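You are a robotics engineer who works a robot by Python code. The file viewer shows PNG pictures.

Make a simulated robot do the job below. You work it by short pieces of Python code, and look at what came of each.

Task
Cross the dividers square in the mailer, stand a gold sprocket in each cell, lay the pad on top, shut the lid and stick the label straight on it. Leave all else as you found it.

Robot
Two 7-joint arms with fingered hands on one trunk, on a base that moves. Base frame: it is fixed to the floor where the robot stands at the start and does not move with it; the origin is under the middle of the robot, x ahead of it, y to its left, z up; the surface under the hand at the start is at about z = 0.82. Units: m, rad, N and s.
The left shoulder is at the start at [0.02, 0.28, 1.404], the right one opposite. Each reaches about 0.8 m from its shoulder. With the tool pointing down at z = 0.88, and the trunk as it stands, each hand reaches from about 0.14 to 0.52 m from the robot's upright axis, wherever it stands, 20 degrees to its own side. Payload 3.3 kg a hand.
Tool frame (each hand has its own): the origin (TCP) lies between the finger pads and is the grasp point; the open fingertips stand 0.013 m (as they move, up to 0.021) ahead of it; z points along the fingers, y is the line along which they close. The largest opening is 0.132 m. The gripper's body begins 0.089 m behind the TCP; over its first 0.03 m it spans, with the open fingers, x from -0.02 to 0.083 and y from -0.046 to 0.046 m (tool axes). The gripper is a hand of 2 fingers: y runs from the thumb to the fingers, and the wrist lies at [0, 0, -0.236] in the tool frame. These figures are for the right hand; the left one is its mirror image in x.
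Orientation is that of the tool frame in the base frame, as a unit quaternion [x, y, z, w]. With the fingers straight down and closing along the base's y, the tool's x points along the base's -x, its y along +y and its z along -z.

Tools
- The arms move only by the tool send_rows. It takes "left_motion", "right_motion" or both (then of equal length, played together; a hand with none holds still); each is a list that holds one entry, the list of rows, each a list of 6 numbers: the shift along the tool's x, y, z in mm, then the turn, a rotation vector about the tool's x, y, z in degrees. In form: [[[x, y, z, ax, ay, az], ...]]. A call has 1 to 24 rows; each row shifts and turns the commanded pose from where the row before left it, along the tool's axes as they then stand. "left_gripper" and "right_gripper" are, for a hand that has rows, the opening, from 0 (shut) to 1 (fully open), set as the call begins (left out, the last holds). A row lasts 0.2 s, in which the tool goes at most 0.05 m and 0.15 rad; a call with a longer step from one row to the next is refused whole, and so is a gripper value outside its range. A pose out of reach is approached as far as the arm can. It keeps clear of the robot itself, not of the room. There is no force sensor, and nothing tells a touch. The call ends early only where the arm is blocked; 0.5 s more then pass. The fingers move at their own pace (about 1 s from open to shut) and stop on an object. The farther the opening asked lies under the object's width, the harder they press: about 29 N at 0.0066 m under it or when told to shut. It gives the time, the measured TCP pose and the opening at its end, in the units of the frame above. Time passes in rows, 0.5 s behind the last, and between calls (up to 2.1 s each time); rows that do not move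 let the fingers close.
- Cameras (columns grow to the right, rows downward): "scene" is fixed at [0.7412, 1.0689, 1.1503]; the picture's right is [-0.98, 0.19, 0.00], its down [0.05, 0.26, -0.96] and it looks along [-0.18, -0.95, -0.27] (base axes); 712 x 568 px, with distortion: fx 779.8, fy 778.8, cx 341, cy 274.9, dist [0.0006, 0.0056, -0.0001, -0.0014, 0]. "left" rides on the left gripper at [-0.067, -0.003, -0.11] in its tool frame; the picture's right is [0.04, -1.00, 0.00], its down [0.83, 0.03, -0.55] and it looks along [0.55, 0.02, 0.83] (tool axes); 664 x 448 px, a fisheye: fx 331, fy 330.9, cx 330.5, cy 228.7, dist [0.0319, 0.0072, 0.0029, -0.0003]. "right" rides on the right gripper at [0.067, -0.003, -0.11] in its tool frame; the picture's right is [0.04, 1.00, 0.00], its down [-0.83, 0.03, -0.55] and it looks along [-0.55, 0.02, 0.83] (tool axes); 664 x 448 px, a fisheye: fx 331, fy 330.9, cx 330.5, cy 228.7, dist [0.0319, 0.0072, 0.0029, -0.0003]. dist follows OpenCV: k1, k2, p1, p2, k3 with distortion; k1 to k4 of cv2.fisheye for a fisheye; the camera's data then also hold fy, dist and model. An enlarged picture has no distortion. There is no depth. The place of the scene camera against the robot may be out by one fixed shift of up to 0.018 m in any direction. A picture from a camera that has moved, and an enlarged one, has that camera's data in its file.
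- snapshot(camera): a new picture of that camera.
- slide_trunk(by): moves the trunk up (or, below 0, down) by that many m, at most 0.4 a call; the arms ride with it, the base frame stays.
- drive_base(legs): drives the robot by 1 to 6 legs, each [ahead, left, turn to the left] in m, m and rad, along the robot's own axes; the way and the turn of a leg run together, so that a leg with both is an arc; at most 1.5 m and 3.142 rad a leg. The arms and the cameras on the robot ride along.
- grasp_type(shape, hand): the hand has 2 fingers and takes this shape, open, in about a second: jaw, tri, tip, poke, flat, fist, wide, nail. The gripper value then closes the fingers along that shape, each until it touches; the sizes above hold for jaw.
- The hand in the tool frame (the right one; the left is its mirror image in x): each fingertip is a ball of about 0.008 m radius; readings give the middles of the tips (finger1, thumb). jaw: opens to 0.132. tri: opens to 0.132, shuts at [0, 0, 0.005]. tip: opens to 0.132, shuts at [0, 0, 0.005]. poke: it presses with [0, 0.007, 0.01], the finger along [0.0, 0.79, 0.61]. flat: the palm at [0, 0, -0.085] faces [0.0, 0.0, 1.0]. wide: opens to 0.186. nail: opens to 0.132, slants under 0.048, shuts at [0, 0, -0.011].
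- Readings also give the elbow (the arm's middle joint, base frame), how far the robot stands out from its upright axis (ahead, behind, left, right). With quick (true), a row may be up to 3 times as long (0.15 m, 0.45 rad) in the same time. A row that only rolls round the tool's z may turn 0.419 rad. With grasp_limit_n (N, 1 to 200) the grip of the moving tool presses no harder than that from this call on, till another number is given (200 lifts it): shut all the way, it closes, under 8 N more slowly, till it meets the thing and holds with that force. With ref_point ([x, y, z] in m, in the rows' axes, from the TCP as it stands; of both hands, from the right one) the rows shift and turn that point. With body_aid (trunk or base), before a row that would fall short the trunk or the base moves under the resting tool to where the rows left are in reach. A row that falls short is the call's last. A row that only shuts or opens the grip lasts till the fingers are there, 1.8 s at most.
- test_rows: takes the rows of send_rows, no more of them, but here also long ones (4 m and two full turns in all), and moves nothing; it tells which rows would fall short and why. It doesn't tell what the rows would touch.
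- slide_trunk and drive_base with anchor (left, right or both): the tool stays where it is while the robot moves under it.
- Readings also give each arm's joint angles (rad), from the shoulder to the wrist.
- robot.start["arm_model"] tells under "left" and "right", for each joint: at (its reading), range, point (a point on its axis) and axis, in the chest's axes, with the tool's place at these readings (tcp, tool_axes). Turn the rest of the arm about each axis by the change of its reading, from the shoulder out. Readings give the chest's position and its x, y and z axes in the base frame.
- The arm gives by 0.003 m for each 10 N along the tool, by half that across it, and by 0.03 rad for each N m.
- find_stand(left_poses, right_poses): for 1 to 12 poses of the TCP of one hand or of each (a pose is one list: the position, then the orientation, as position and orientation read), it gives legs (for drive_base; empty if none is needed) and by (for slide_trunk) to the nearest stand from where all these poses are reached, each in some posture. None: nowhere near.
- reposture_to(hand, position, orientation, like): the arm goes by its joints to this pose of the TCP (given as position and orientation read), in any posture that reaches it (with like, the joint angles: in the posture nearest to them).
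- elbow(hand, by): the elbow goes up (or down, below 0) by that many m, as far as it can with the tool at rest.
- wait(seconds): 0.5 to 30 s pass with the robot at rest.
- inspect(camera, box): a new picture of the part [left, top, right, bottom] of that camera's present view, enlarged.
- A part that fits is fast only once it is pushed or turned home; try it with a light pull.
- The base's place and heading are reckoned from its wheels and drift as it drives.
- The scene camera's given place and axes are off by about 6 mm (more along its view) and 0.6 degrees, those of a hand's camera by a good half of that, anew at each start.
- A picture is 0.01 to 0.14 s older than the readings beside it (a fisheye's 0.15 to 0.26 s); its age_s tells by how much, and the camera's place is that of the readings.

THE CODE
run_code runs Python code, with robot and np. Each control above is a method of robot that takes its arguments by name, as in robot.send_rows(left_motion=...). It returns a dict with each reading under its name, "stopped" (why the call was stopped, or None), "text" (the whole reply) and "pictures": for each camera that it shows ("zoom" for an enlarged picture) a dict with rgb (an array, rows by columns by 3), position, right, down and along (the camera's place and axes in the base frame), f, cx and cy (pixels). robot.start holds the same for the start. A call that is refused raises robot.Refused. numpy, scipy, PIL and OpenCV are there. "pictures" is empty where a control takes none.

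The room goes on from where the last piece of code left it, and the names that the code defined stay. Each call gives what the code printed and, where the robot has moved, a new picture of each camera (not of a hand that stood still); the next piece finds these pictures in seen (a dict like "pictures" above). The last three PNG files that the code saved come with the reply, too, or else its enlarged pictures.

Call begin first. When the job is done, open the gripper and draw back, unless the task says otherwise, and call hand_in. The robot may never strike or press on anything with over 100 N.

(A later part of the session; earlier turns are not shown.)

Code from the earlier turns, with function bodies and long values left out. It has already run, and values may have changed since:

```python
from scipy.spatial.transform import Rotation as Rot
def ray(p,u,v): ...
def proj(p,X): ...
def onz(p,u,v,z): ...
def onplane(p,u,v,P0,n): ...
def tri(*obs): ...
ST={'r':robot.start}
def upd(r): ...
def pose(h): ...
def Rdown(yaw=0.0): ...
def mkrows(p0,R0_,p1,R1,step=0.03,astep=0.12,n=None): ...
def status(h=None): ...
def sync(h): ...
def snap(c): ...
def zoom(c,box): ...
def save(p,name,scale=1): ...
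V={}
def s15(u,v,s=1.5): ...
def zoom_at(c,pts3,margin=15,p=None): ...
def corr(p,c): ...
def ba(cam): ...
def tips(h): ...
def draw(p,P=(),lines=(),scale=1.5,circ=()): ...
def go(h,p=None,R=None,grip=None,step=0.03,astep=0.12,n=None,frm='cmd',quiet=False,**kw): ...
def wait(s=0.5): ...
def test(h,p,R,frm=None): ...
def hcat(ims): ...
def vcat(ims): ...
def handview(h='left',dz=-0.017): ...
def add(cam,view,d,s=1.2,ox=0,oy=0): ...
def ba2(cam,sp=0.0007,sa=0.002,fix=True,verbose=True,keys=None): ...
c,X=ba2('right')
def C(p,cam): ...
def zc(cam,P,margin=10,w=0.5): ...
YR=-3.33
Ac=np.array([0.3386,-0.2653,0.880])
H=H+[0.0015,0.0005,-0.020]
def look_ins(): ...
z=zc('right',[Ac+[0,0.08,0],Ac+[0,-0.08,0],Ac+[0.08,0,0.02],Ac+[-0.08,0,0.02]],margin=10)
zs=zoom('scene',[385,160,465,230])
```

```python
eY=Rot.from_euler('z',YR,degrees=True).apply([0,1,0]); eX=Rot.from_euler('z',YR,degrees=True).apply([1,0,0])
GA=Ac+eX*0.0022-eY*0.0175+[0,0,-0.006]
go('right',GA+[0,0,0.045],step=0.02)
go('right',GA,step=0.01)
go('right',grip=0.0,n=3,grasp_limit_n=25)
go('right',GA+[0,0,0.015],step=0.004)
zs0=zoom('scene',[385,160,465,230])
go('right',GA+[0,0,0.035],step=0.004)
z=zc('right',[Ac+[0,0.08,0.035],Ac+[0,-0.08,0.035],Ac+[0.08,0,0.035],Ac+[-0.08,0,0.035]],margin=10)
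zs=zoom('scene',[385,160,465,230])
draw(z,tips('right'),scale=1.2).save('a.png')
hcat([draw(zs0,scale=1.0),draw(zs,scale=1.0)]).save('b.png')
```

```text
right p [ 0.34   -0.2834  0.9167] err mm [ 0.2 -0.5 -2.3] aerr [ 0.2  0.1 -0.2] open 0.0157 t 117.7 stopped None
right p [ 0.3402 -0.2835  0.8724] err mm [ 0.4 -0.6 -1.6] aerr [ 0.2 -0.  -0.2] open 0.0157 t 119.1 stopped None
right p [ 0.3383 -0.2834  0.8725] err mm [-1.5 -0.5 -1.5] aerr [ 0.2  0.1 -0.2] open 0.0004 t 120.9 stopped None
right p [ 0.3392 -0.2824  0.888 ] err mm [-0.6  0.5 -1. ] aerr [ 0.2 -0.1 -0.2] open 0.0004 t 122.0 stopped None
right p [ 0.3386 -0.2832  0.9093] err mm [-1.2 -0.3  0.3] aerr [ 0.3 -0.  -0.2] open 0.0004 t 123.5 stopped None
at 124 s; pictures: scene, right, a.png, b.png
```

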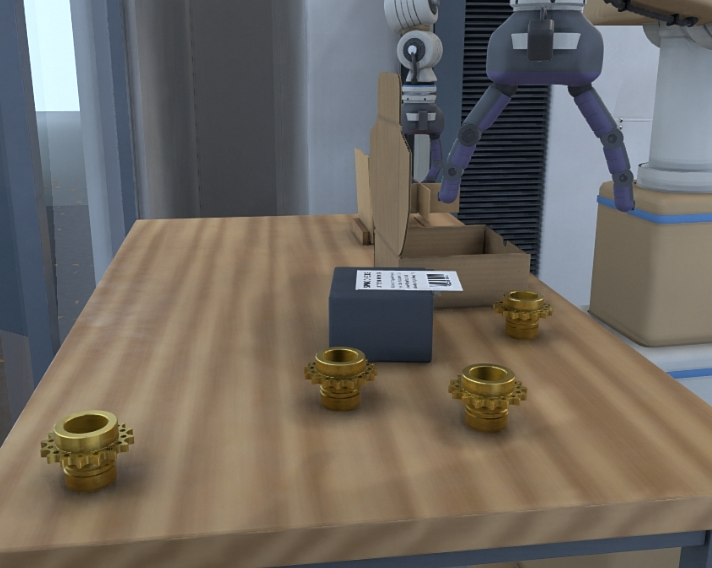

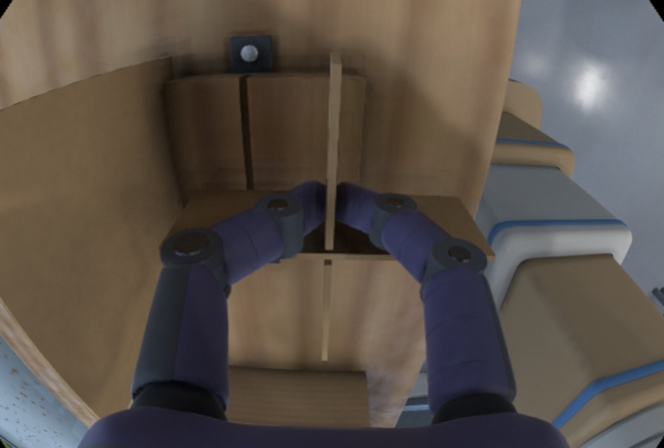

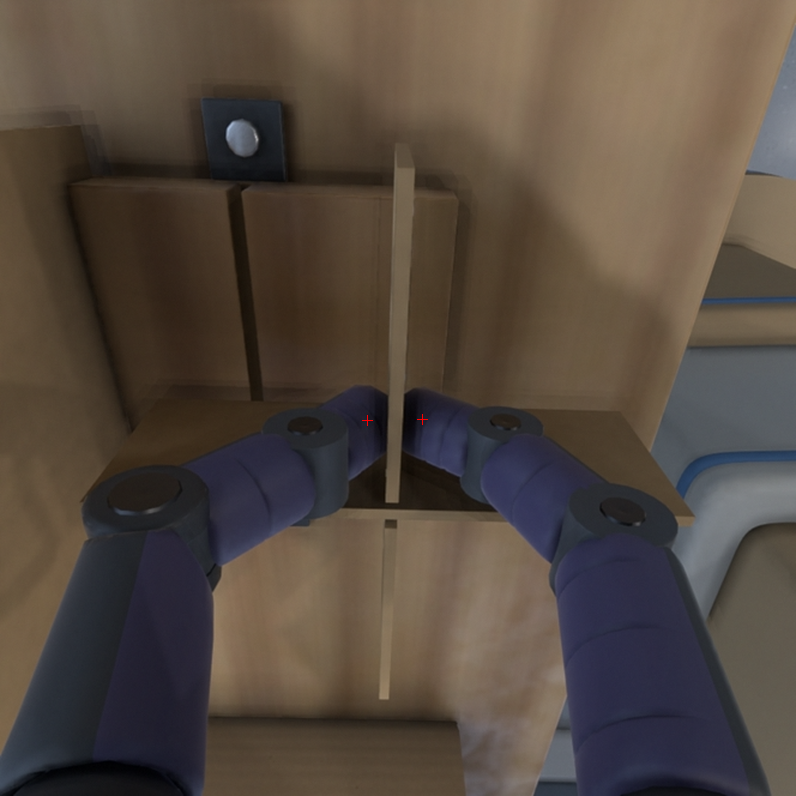

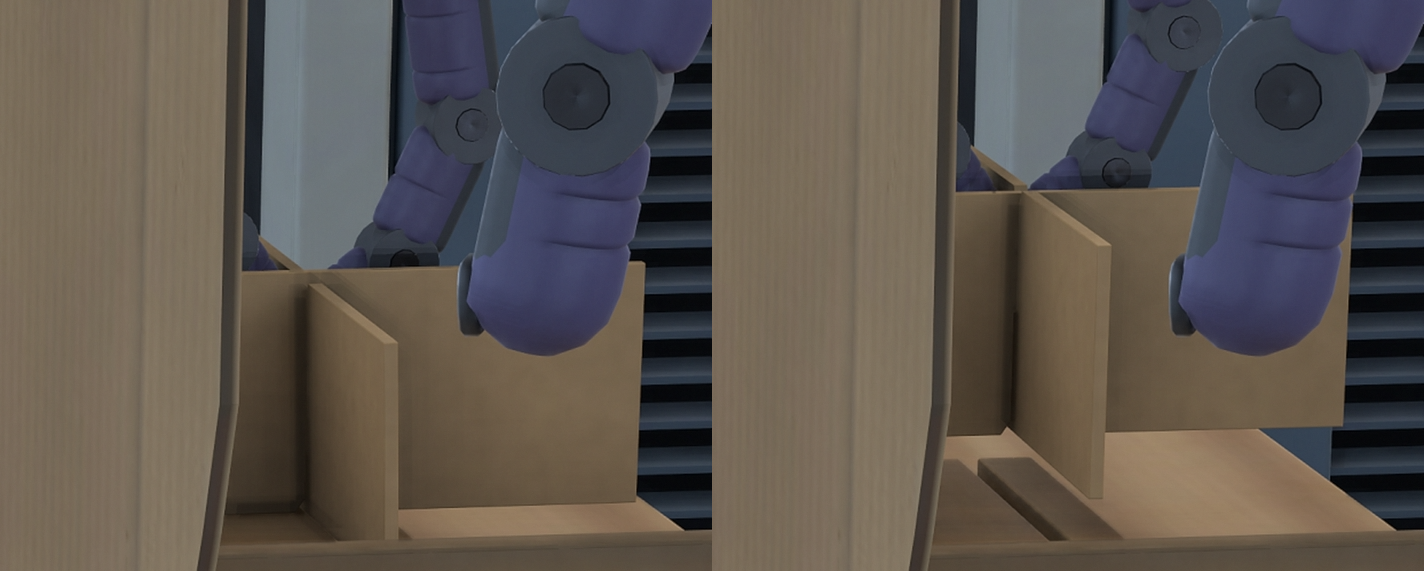

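```python
go('right',GA+[0,0,0.095],step=0.015)
go('right',[0.33,-0.24,0.97],step=0.015)
print(robot.find_stand(right_poses=[[0.396,0.043,0.87]+list(Rdown(87).as_quat()),[0.33,0.043,0.97]+list(Rdown(87).as_quat())])['text'])
r=upd(robot.drive_base(legs=[[0,0.11,0]])); print(r['text'])
sync('left'); sync('right')
for p in ([0.33,0.043,0.97],[0.396,0.043,0.97],[0.396,0.043,0.87]): test('right',p,Rdown(87))
```

```text
right p [ 0.3403 -0.2835  0.968 ] err mm [ 0.5 -0.6 -1. ] aerr [ 0.2 -0.1 -0.2] open 0.0004 t 125.2 stopped None
right p [ 0.3301 -0.2411  0.9692] err mm [ 0.1 -1.1 -0.8] aerr [ 0.2 -0.  -0.2] open 0.0004 t 126.2 stopped None
legs: [[0.075, 0.075, 0.0]]
by: -0.1
time_s: 127.9
left_position: [0.4499, 0.559, 1.0201]
left_orientation: [-0.537, 0.844, -0.003, 0.0]
left_opening: 0.1315
left_shape: jaw
left_fingertips: [[0.0003, 0.0742, 0.0048], [0.0005, -0.0738, 0.0056]]
left_joint angles: [0.609, 0.288, 0.091, 1.279, 0.506, -1.96, 1.988]
left_elbow: [0.2007, 0.4747, 1.1924]
right_position: [0.3301, -0.1294, 0.9713]
right_orientation: [-0.686, 0.728, 0.001, 0.001]
right_opening: 0.0004
right_shape: jaw
right_fingertips: [[0.0004, 0.0069, 0.0051], [0.0009, -0.0066, 0.0029]]
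right_joint angles: [1.436, 0.576, -1.951, 1.854, -1.155, -0.236, -0.258]
right_elbow: [0.275, -0.3048, 1.3603]
trunk travel left (down, up): [-0.686, 0.075]
robot x, y, heading: [-0.0033, 0.1083, 0.001]
stands out: [0.529, 0.28, 0.535, 0.483]
chest position: [0.0052, 0.1112, 1.4039]
chest axes: [[1.0, 0.0005, -0.0048], [-0.0005, 1.0, -0.0014], [0.0048, 0.0014, 1.0]]
right [0.33  0.043 0.97 ] every row is in reach
right [0.396 0.043 0.97 ] every row is in reach
right [0.396 0.043 0.87 ] every row is in reach
at 128 s; pictures: scene, right, left
```

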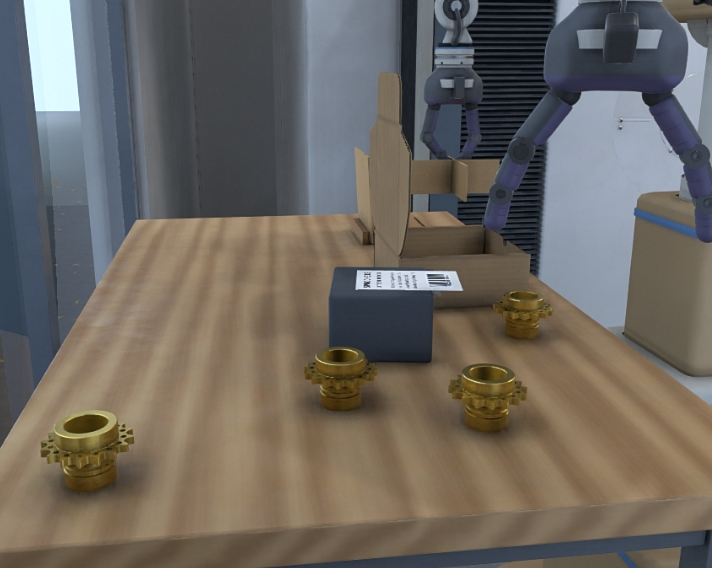

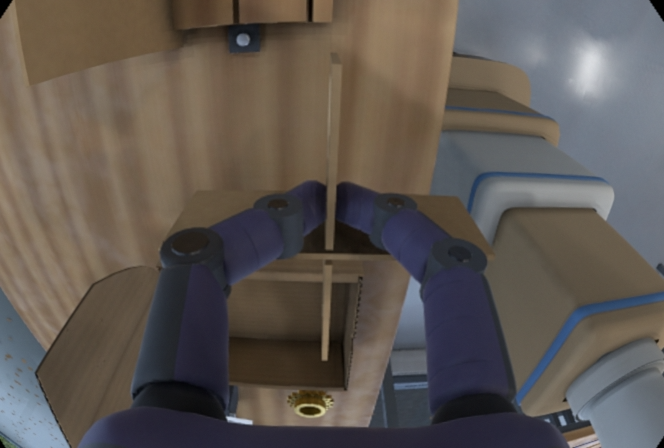

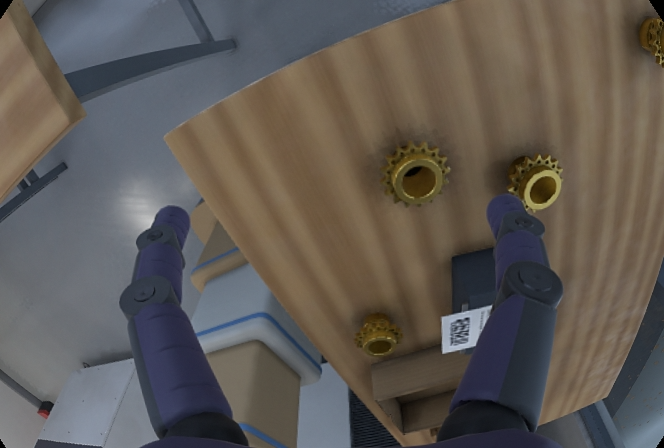

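```python
BY=-2.9; BC=np.array([0.3963,0.0608,0.0]); 
def bx(a,b,z): return BC+Rot.from_euler('z',BY,degrees=True).apply([a,b,0])+[0,0,z]
def rect(ha,hb,z,ca=0,cb=0):
    P=[bx(ca+sa*ha,cb+sb*hb,z) for sa,sb in ((-1,-1),(-1,1),(1,1),(1,-1))]; return [(P[i],P[(i+1)%4]) for i in range(4)]
go('right',bx(-0.05,-0.0175,0.97),Rdown(90+BY),step=0.015)
go('right',bx(-0.012,-0.0175,0.965),step=0.01)
z=zc('right',[bx(a,b,0.895) for a in(-.09,.09) for b in(-.095,.095)],margin=10)
draw(z,tips('right'),lines=rect(0.083,0.0835,0.8945),scale=1.4).save('a.png')
zs=zoom('scene',[360,150,560,310]); draw(zs,scale=1.3).save('b.png')
```

```text
right p [0.3455 0.0444 0.9692] err mm [ 0.  -1.5 -0.8] aerr [ 0.3 -0.2 -0.2] open 0.0004 t 130.8 stopped None
right p [0.3843 0.0425 0.9625] err mm [ 0.9 -1.4 -2.5] aerr [ 0.3 -0.2 -0.2] open 0.0004 t 132.7 stopped None
at 133 s; pictures: scene, right, a.png, b.png
```

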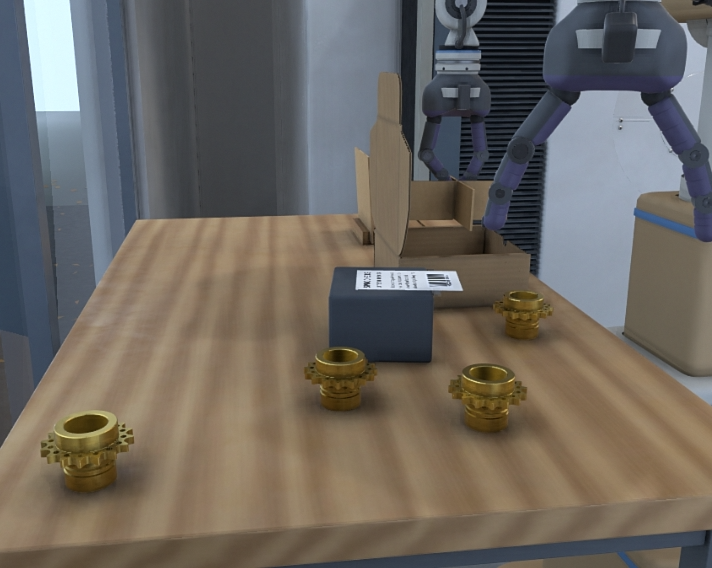

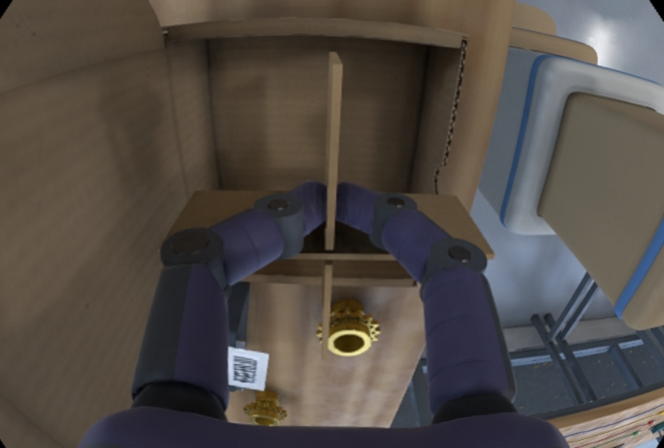

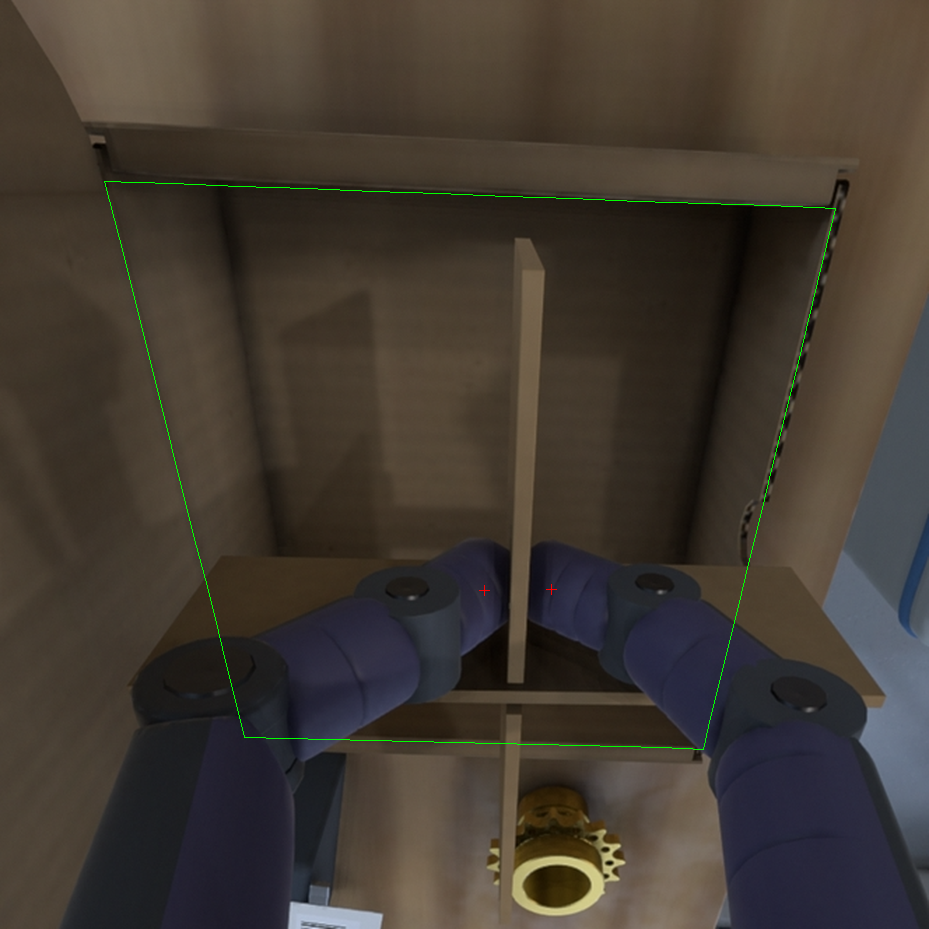

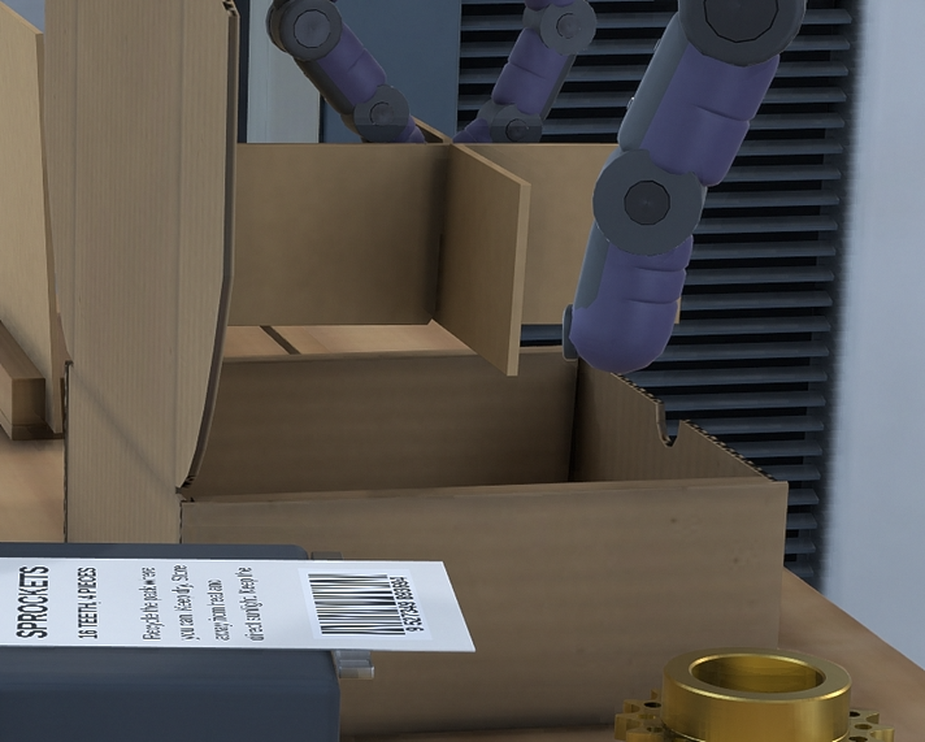

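```python
def tobox(P): return Rot.from_euler('z',-BY,degrees=True).apply(np.asarray(P)-BC)
for zb in (0.912,0.916):
    print('bottom',zb,[tobox(onz(z,*s15(u,v,1.4),zb)) for u,v in ((221,557),(791,567),(523,239))])
    print('top',[tobox(onz(z,*s15(u,v,1.4),zb+0.056)) for u,v in ((129,685),(885,697),(533,270),(516,683),(506,921))])
print(tobox(pose('right')[0]))
```

```text
bottom 0.912 [array([0.0683, 0.0016, 0.912 ]), array([-0.0881, -0.0005,  0.912 ]), array([-0.0115, -0.0763,  0.912 ])]
top [array([0.0672, 0.0024, 0.968 ]), array([-0.0894,  0.0003,  0.968 ]), array([-0.0128, -0.0759,  0.968 ]), array([-0.0126, -0.0008,  0.968 ]), array([-0.0124,  0.0805,  0.968 ])]
bottom 0.916 [array([ 0.0664, -0.0005,  0.916 ]), array([-0.0862, -0.0026,  0.916 ]), array([-0.0115, -0.0765,  0.916 ])]
top [array([ 0.0645, -0.0007,  0.972 ]), array([-0.0866, -0.0028,  0.972 ]), array([-0.0127, -0.0763,  0.972 ]), array([-0.0125, -0.0038,  0.972 ]), array([-0.0123,  0.0746,  0.972 ])]
[-0.0123 -0.018   0.965 ]
at 133 s; pictures: none, as the robot has not moved
```

```python
go('right',bx(0.0015,-0.016,0.96),step=0.005)
go('right',bx(0.0015,-0.016,0.925),step=0.008)
go('right',bx(0.0015,-0.016,0.885),step=0.008)
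z=zc('right',[bx(a,b,0.895) for a in(-.09,.09) for b in(-.095,.095)],margin=10)
draw(z,tips('right'),lines=rect(0.083,0.0835,0.8945),scale=1.4).save('a.png')
```

```text
right p [0.3968 0.0447 0.9584] err mm [-0.2 -0.  -1.6] aerr [ 0.2 -0.  -0.1] open 0.0003 t 134.2 stopped None
right p [0.3964 0.0424 0.9233] err mm [-0.6 -2.3 -1.7] aerr [ 0.2 -0.  -0.1] open 0.0003 t 135.6 stopped None
right p [0.3978 0.0451 0.8842] err mm [ 0.8  0.4 -0.8] aerr [ 0.2 -0.  -0.1] open 0.0003 t 137.3 stopped None
at 138 s; pictures: scene, right, a.png
```

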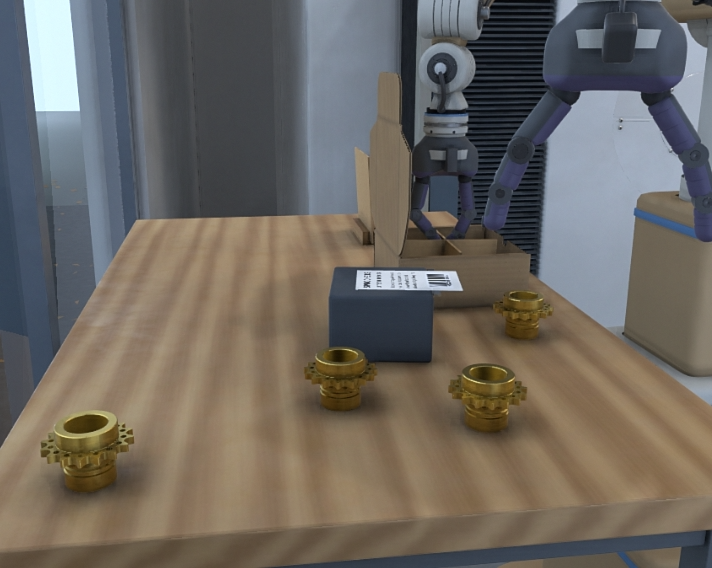

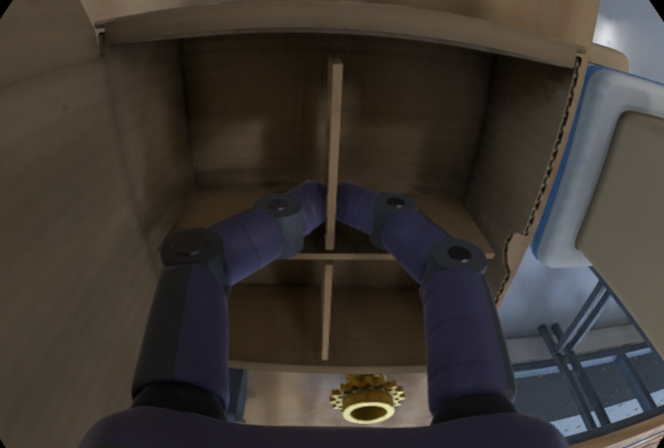

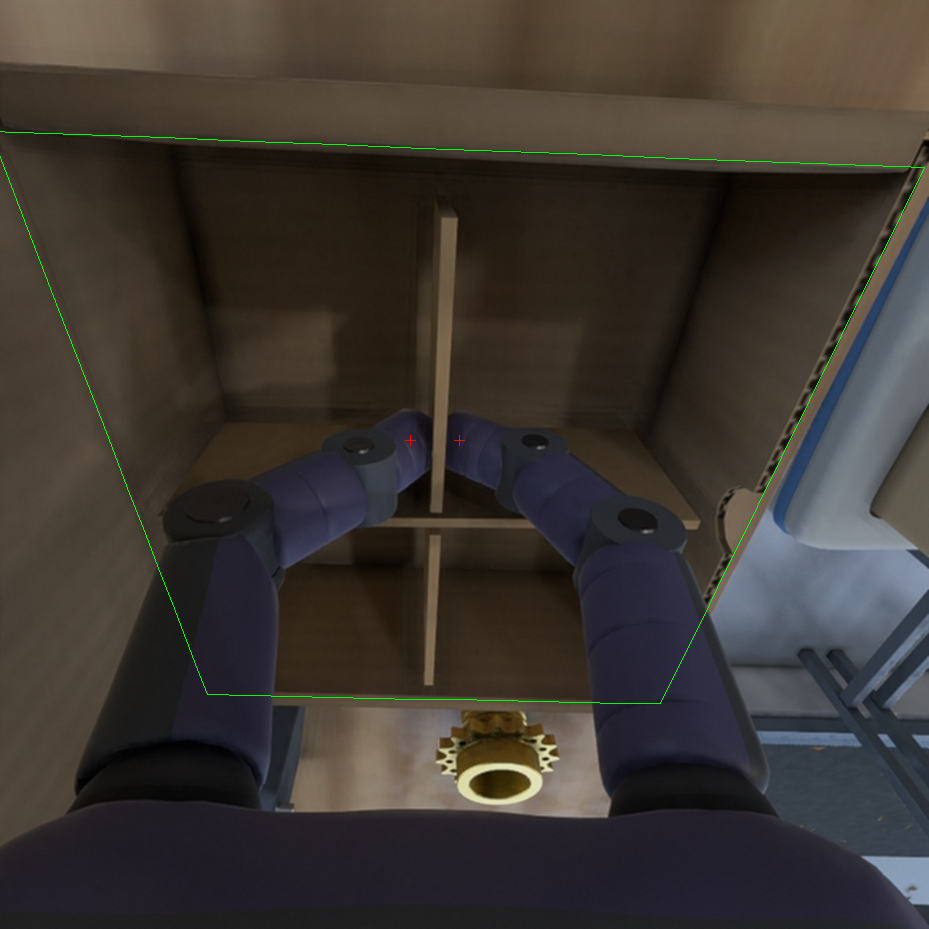

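```python
ims=[]
for zz in (0.881,0.877,0.874):
    go('right',bx(0.0015,-0.016,zz),step=0.002)
    wait(0.5); print(ST['r']['right_fingertips'],pose('right')[0])
    ims.append(draw(zoom('right',[300,30,520,290]),scale=0.8))
hcat(ims).save('a.png')
```

```text
right p [0.3975 0.0442 0.8791] err mm [ 0.5 -0.5 -1.9] aerr [ 0.2 -0.1 -0.2] open 0.0003 t 139.1 stopped None
[[0.0004, 0.0069, 0.0051], [0.0009, -0.0066, 0.0029]] [0.3978 0.0427 0.879 ]
right p [0.3979 0.0442 0.8773] err mm [ 0.9 -0.5  0.3] aerr [ 0.2 -0.1 -0.2] open 0.0003 t 140.5 stopped None
[[0.0004, 0.0069, 0.0051], [0.0009, -0.0066, 0.0029]] [0.3979 0.0444 0.8774]
right p [0.3987 0.0431 0.8736] err mm [ 1.7 -1.6 -0.4] aerr [ 0.2 -0.1 -0.2] open 0.0003 t 141.7 stopped None
[[0.0004, 0.0069, 0.0051], [0.0009, -0.0066, 0.0029]] [0.3987 0.0432 0.8735]
at 142 s; pictures: scene, right, a.png
```

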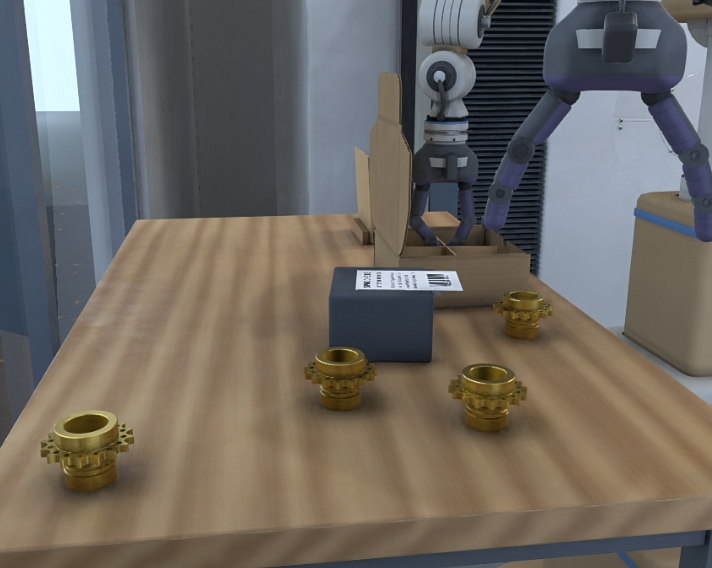

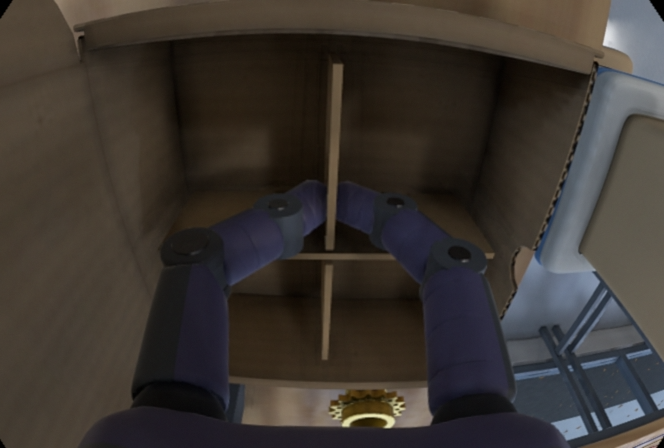

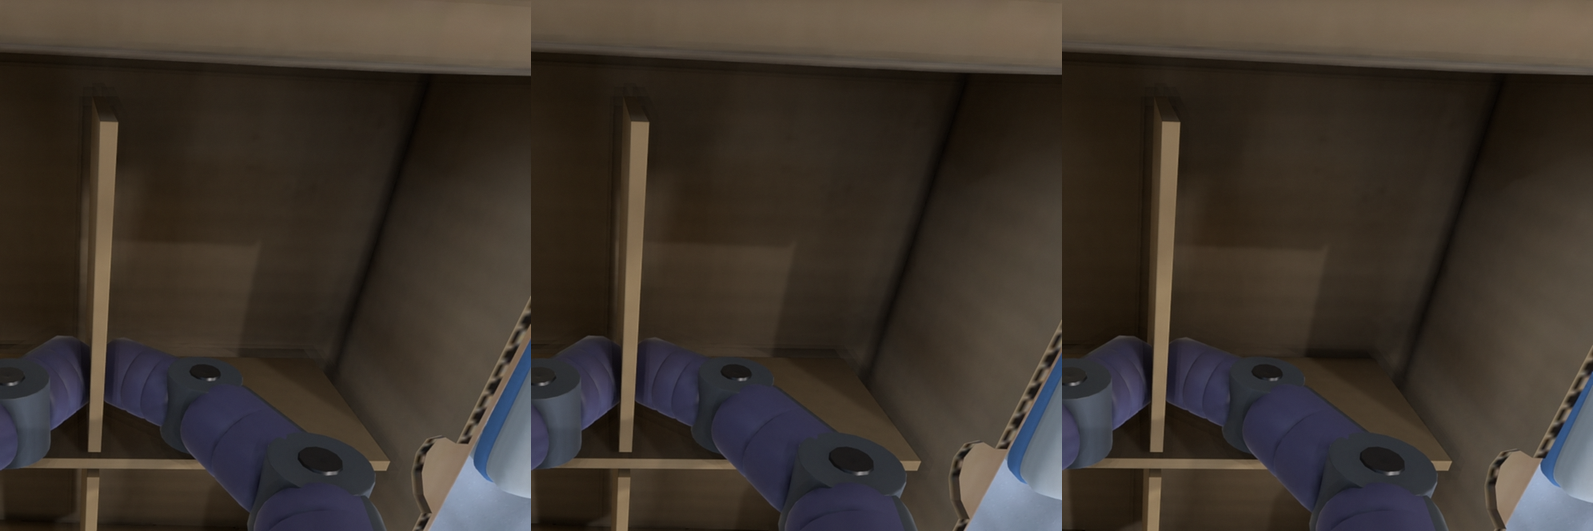

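```python
ims=[]
for zz in (0.871,0.868):
    go('right',bx(0.001,-0.0155,zz),step=0.0015)
    wait(0.5); print(ST['r']['right_fingertips'],pose('right')[0])
    ims.append(draw(zoom('right',[300,30,520,290]),scale=0.8))
hcat(ims).save('a.png')
```

```text
right p [0.3971 0.0459 0.8697] err mm [ 0.6  0.6 -1.3] aerr [ 0.2 -0.  -0.1] open 0.0003 t 143.0 stopped None
[[0.0004, 0.0069, 0.0051], [0.0009, -0.0066, 0.0029]] [0.3974 0.0457 0.8698]
right p [0.398  0.0454 0.8688] err mm [1.5 0.1 0.8] aerr [ 0.2 -0.1 -0.2] open 0.0006 t 144.4 stopped None
[[0.0004, 0.0069, 0.0051], [0.0009, -0.0066, 0.0029]] [0.398  0.0453 0.8688]
at 145 s; pictures: scene, right, a.png
```

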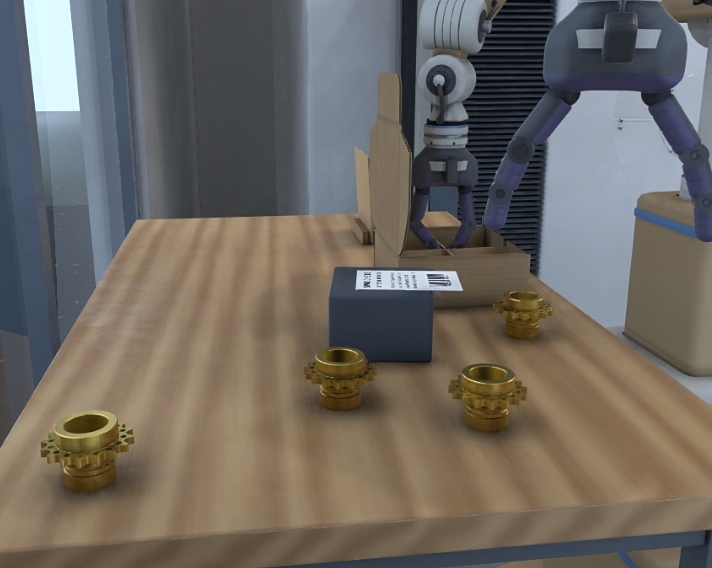

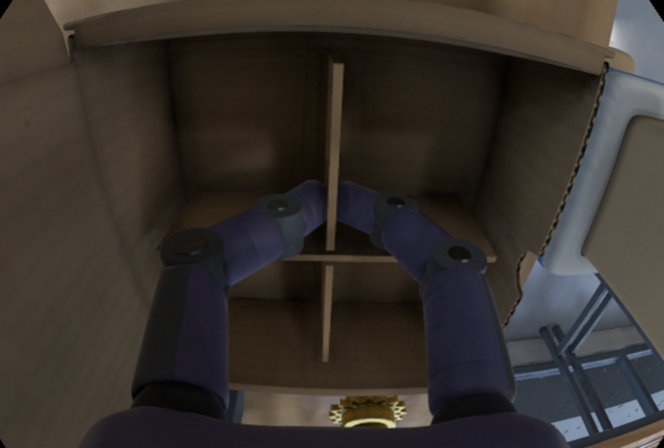

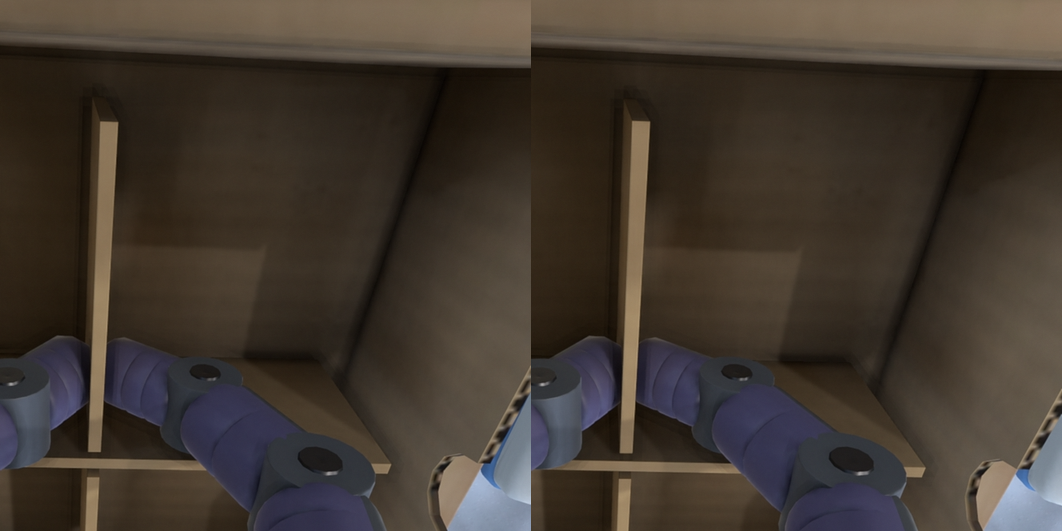

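```python
go('right',grip=0.13,n=3)
go('right',bx(0.001,-0.0155,0.93),step=0.012)
go('right',bx(-0.03,-0.02,1.0),step=0.02)
go('right',grip=1.0,n=2,quiet=True)
boxp=[bx(a,b,0.895) for a in(-.09,.09) for b in(-.095,.095)]
z=zc('right',boxp,margin=10); V['x1']=z
draw(z,lines=rect(0.083,0.0835,0.8945),scale=1.4).save('a.png')
go('right',bx(-0.07,0,1.02),Rdown(BY),astep=0.14)
z=zc('right',boxp,margin=10); V['x2']=z
draw(z,lines=rect(0.083,0.0835,0.8945),scale=1.4).save('b.png')
```

```text
right p [0.3969 0.044  0.8657] err mm [ 0.4 -1.3 -2.3] aerr [ 0.2 -0.1 -0.2] open 0.0193 t 146.3 stopped None
right p [0.3969 0.0438 0.9297] err mm [ 0.4 -1.5 -0.3] aerr [ 0.2 -0.1 -0.2] open 0.0193 t 148.1 stopped None
right p [0.3665 0.0417 0.9983] err mm [ 1.2 -0.6 -1.7] aerr [ 0.2 -0.1 -0.2] open 0.0193 t 149.9 stopped None
right p [0.3269 0.0618 1.0197] err mm [ 0.5 -2.5 -0.3] aerr [-0.1 -0.2 -0.1] open 0.1319 t 154.6 stopped None
at 155 s; pictures: scene, right, a.png, b.png
```

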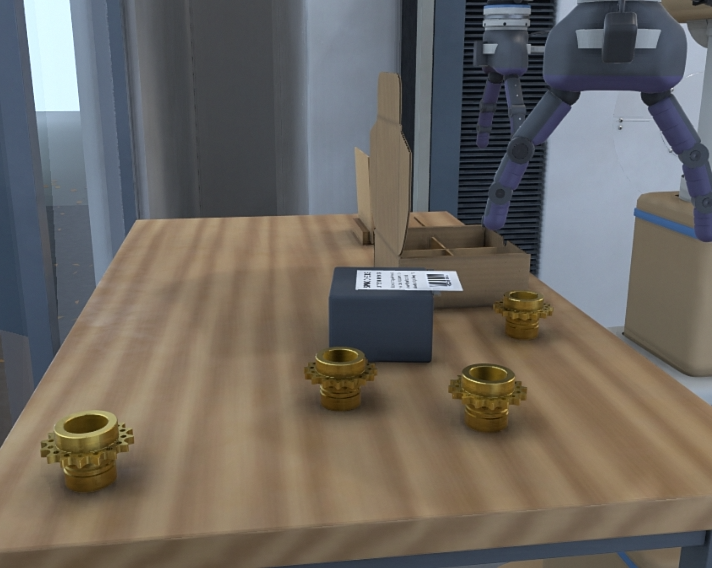

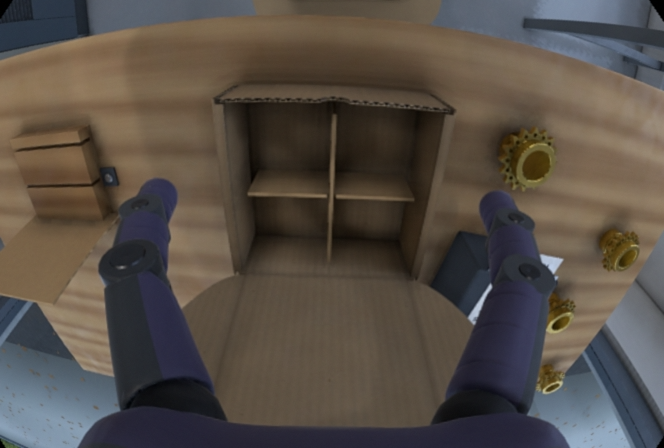

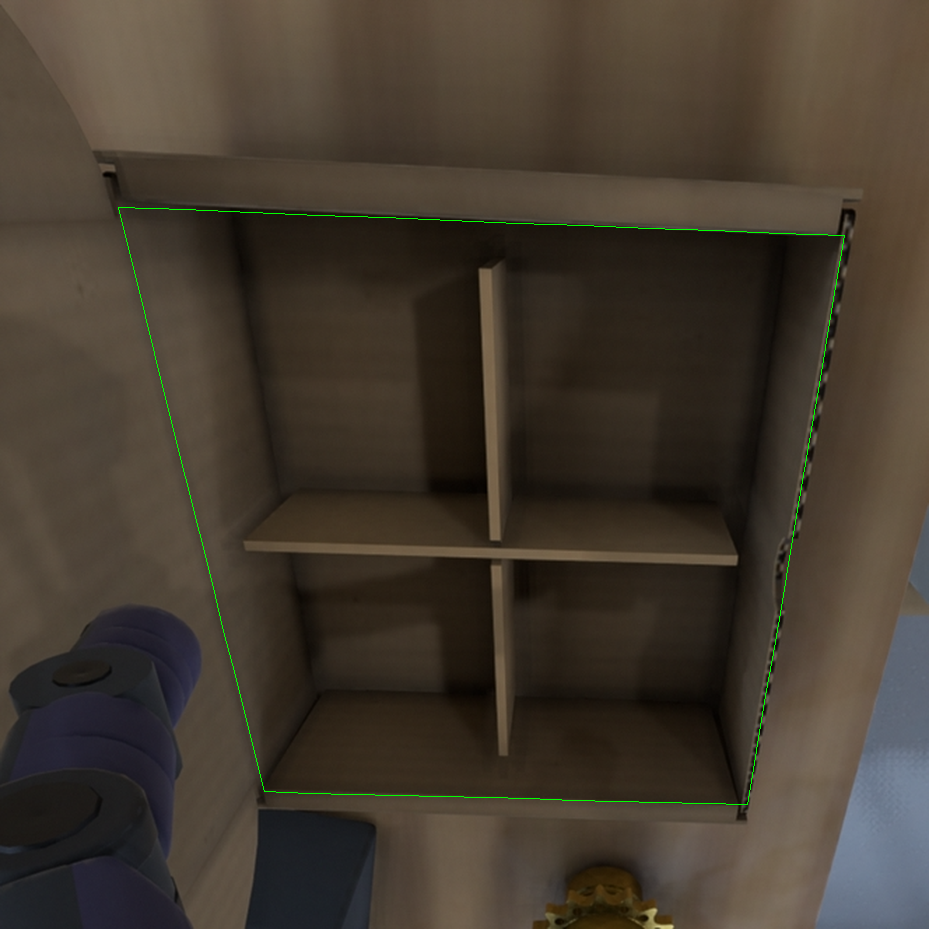

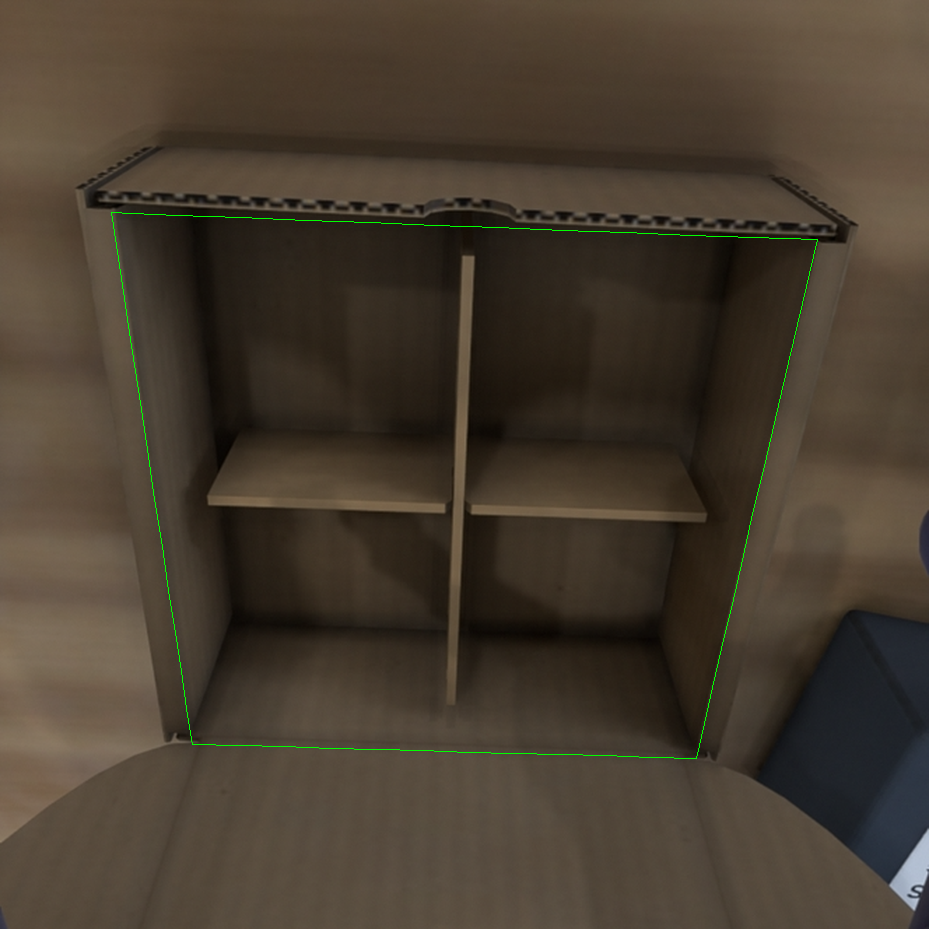

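```python
def T2(*o,s=1.4):
    P,e=tri(*[(V[n],*s15(u,v,s)) for n,u,v in o]); return P,e
for k,o in {'A-':[('x1',486,268),('x2',208,500)],'A+':[('x1',503,755),('x2',706,517)],'Bfront':[('x1',738,560),('x2',468,255)],'Bback':[('x1',245,546),('x2',451,704)],
  'floor b+':[('x1',319,691),('x2',660,640)],'ft-':[('x1',863,190),('x2',77,188)],'ft+':[('x1',747,822),('x2',858,226)],'inb+':[('x1',268,791),('x2',697,750)],'inb-':[('x1',120,200),('x2',192,738)],'inf-':[('x1',841,234),('x2',113,208)],'inf+':[('x1',736,804),('x2',818,240)],'Abot-':[('x1',499,259),('x2',238,433)]}.items():
    P,e=T2(*o); print(k,tobox(P),e)
go('right',[0.30,-0.12,1.05],Rdown(0))
print(ST['r']['text'])
```

```text
A- [ 0.002  -0.0734  0.8763] [0.0003, 0.0003]
A+ [0.0023 0.0766 0.8771] [0.0009, 0.0009]
Bfront [-0.072   0.0014  0.8776] [0.0005, 0.0005]
Bback [0.0784 0.0021 0.8764] [0.0008, 0.0008]
floor b+ [0.0841 0.0837 0.8257] [0.0001, 0.0001]
ft- [-0.087  -0.0925  0.8888] [0.0001, 0.0001]
ft+ [-0.0853  0.0946  0.8899] [0.0004, 0.0004]
inb+ [0.0825 0.0847 0.8916] [0.0006, 0.0006]
inb- [ 0.0846 -0.0848  0.8897] [0.0, 0.0]
inf- [-0.0832 -0.0839  0.8909] [0.0002, 0.0002]
inf+ [-0.0809  0.0867  0.8887] [0.0011, 0.0011]
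Abot- [ 0.0035 -0.0734  0.8254] [0.0013, 0.0013]
right p [ 0.3017 -0.1219  1.0486] err mm [ 1.7 -1.9 -1.4] aerr [ 0.  -0.2 -0.1] open 0.1319 t 157.1 stopped None
time_s: 157.1
left_position: [0.4493, 0.5572, 1.0217]
left_orientation: [-0.536, 0.844, -0.002, 0.001]
left_opening: 0.1315
left_shape: jaw
left_fingertips: [[0.0003, 0.0742, 0.0048], [0.0005, -0.0738, 0.0056]]
left_joint angles: [0.607, 0.284, 0.094, 1.274, 0.497, -1.953, 1.993]
left_elbow: [0.203, 0.4721, 1.1928]
right_position: [0.3017, -0.1219, 1.0486]
right_orientation: [0.001, 1.0, 0.0, 0.002]
right_opening: 0.1319
right_shape: jaw
right_fingertips: [[0.0002, 0.0741, 0.0051], [-0.0003, -0.074, 0.0048]]
right_joint angles: [1.676, 0.588, -1.962, 2.164, -1.244, -0.119, 1.543]
right_elbow: [0.2769, -0.3084, 1.4229]
right joints allow a turn about the tool's z of: [1.396, -4.538]
trunk travel left (down, up): [-0.686, 0.075]
robot x, y, heading: [-0.0033, 0.108, 0.001]
stands out: [0.529, 0.28, 0.534, 0.487]
chest position: [0.0063, 0.1102, 1.4062]
chest axes: [[1.0, 0.0003, -0.0047], [-0.0003, 1.0, -0.0007], [0.0047, 0.0007, 1.0]]
at 157 s; pictures: scene, right
```

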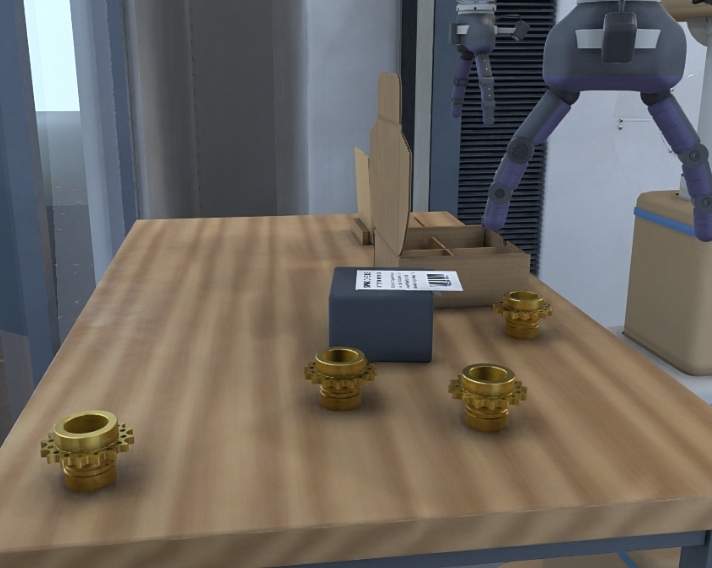

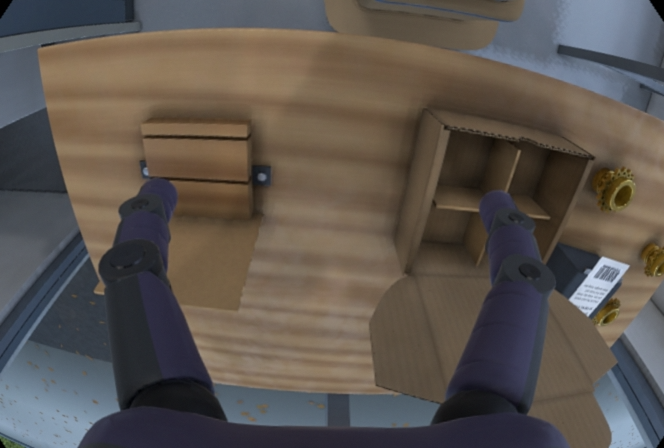

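```python
tg=[[0.355,0.24,0.87],[0.48,0.44,0.87],[0.44,0.24,0.89],[0.56,0.2,0.89],[0.6,0.385,0.87],[0.45,0.47,0.82]]
ims=[]
for nm,yaw,P in (('l1',90,[0.44,0.35,1.04]),('l2',0,[0.46,0.33,1.04]),('l3',-90,[0.44,0.31,1.04]),('l4',-180,[0.42,0.33,1.04])):
    go('left',P,Rdown(yaw),astep=0.145); wait(1.0)
    V[nm]=zoom_at('left',tg,margin=20); ims.append(draw(V[nm],scale=1.2))
hcat(ims[:2]).save('a.png'); hcat(ims[2:]).save('b.png')
```

```text
STOPPED/SHORT None
time_s: 158.8
left_position: [0.4449, 0.4914, 1.0274]
left_orientation: [-0.593, 0.805, -0.001, 0.004]
left_opening: 0.1315
left_shape: jaw
left_fingertips: [[0.0003, 0.0742, 0.0048], [0.0005, -0.0738, 0.0056]]
left_joint angles: [0.539, 0.148, 0.15, 1.471, 0.112, -2.016, 2.534]
left_elbow: [0.1912, 0.4387, 1.1706]
left hand out of reach, approached as far as the arm can: row 3 (row 3: joint 6 at its end (1 is at the shoulder); short by 0.015 m and 0.035 rad)
right_position: [0.3015, -0.1222, 1.0485]
right_orientation: [0.001, 1.0, 0.0, 0.002]
right_opening: 0.1319
right_shape: jaw
right_fingertips: [[0.0002, 0.0741, 0.0051], [-0.0003, -0.074, 0.0048]]
right_joint angles: [1.681, 0.586, -1.958, 2.168, -1.248, -0.112, 1.548]
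right_elbow: [0.2769, -0.3084, 1.4229]
left joints allow a turn about the tool's z of: [5.76, -0.524]
trunk travel left (down, up): [-0.686, 0.075]
robot x, y, heading: [-0.0033, 0.108, 0.001]
stands out: [0.529, 0.28, 0.472, 0.487]
chest position: [0.0057, 0.1091, 1.4053]
chest axes: [[1.0, 0.0003, -0.0046], [-0.0003, 1.0, -0.0002], [0.0046, 0.0002, 1.0]]
Traceback (most recent call last):
  File "code31", line 5, in <module>
    go('left',P,Rdown(yaw),astep=0.145); wait(1.0)
    ~~^^^^^^^^^^^^^^^^^^^^^^^^^^^^^^^^^
  File "code12", line 15, in go
    print('STOPPED/SHORT',r['stopped']); print(r['text']); CMD[h]=pose(h); raise RuntimeError('short')
                                                                           ^^^^^^^^^^^^^^^^^^^^^^^^^^^
RuntimeError: short
at 159 s; pictures: scene, left
```

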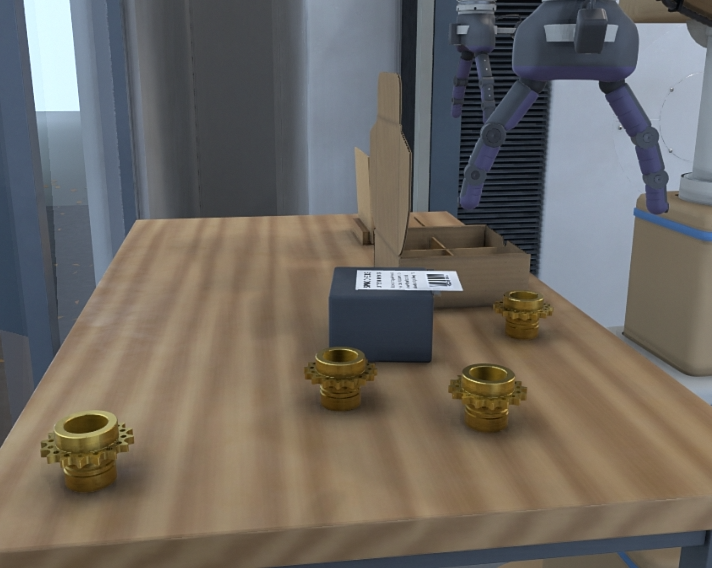

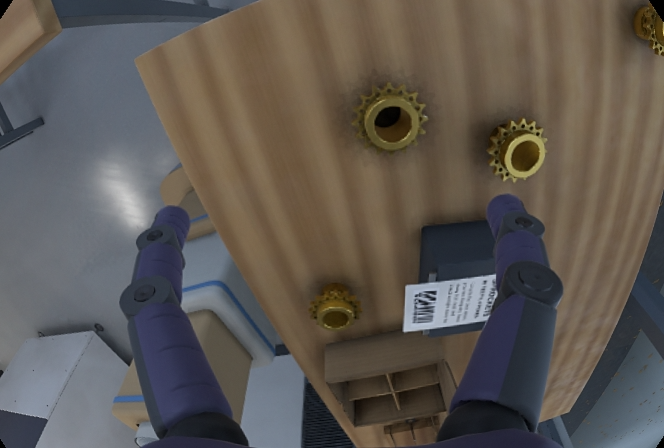

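```python
r=upd(robot.elbow(hand='left',by=0.25)); print(r['text']); sync('left')
test('left',[0.44,0.35,1.04],Rdown(90))
```

```text
time_s: 159.3
left_position: [0.4448, 0.4913, 1.0274]
left_orientation: [-0.592, 0.806, -0.002, 0.005]
left_opening: 0.1315
left_shape: jaw
left_fingertips: [[0.0003, 0.0742, 0.0048], [0.0005, -0.0738, 0.0056]]
left_joint angles: [0.539, 0.148, 0.15, 1.471, 0.112, -2.016, 2.534]
left_elbow: [0.1912, 0.4387, 1.1706]
left hand out of reach, approached as far as the arm can: row 1
right_position: [0.3016, -0.1222, 1.0485]
right_orientation: [0.001, 1.0, 0.0, 0.002]
right_opening: 0.1319
right_shape: jaw
right_fingertips: [[0.0002, 0.0741, 0.0051], [-0.0003, -0.074, 0.0048]]
right_joint angles: [1.681, 0.586, -1.958, 2.168, -1.248, -0.112, 1.548]
right_elbow: [0.2769, -0.3084, 1.4229]
trunk travel left (down, up): [-0.686, 0.075]
robot x, y, heading: [-0.0033, 0.108, 0.001]
stands out: [0.529, 0.28, 0.472, 0.487]
chest position: [0.0057, 0.109, 1.4053]
chest axes: [[1.0, 0.0003, -0.0046], [-0.0003, 1.0, -0.0001], [0.0046, 0.0001, 1.0]]
left [0.44 0.35 1.04] left hand would fall short: row 1, 2, 3 (row 1: joint 6 at its end (1 is at the shoulder); short by 0.04 m and 0.087 rad; another posture of the arm reaches the last pose; with body_aid the robot looks for a place from which the rows are in reach)
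left fingertips at the last pose, as now bent (base frame): [[0.367, 0.353, 1.035], [0.515, 0.353, 1.034]]
at 159 s; pictures: scene
```

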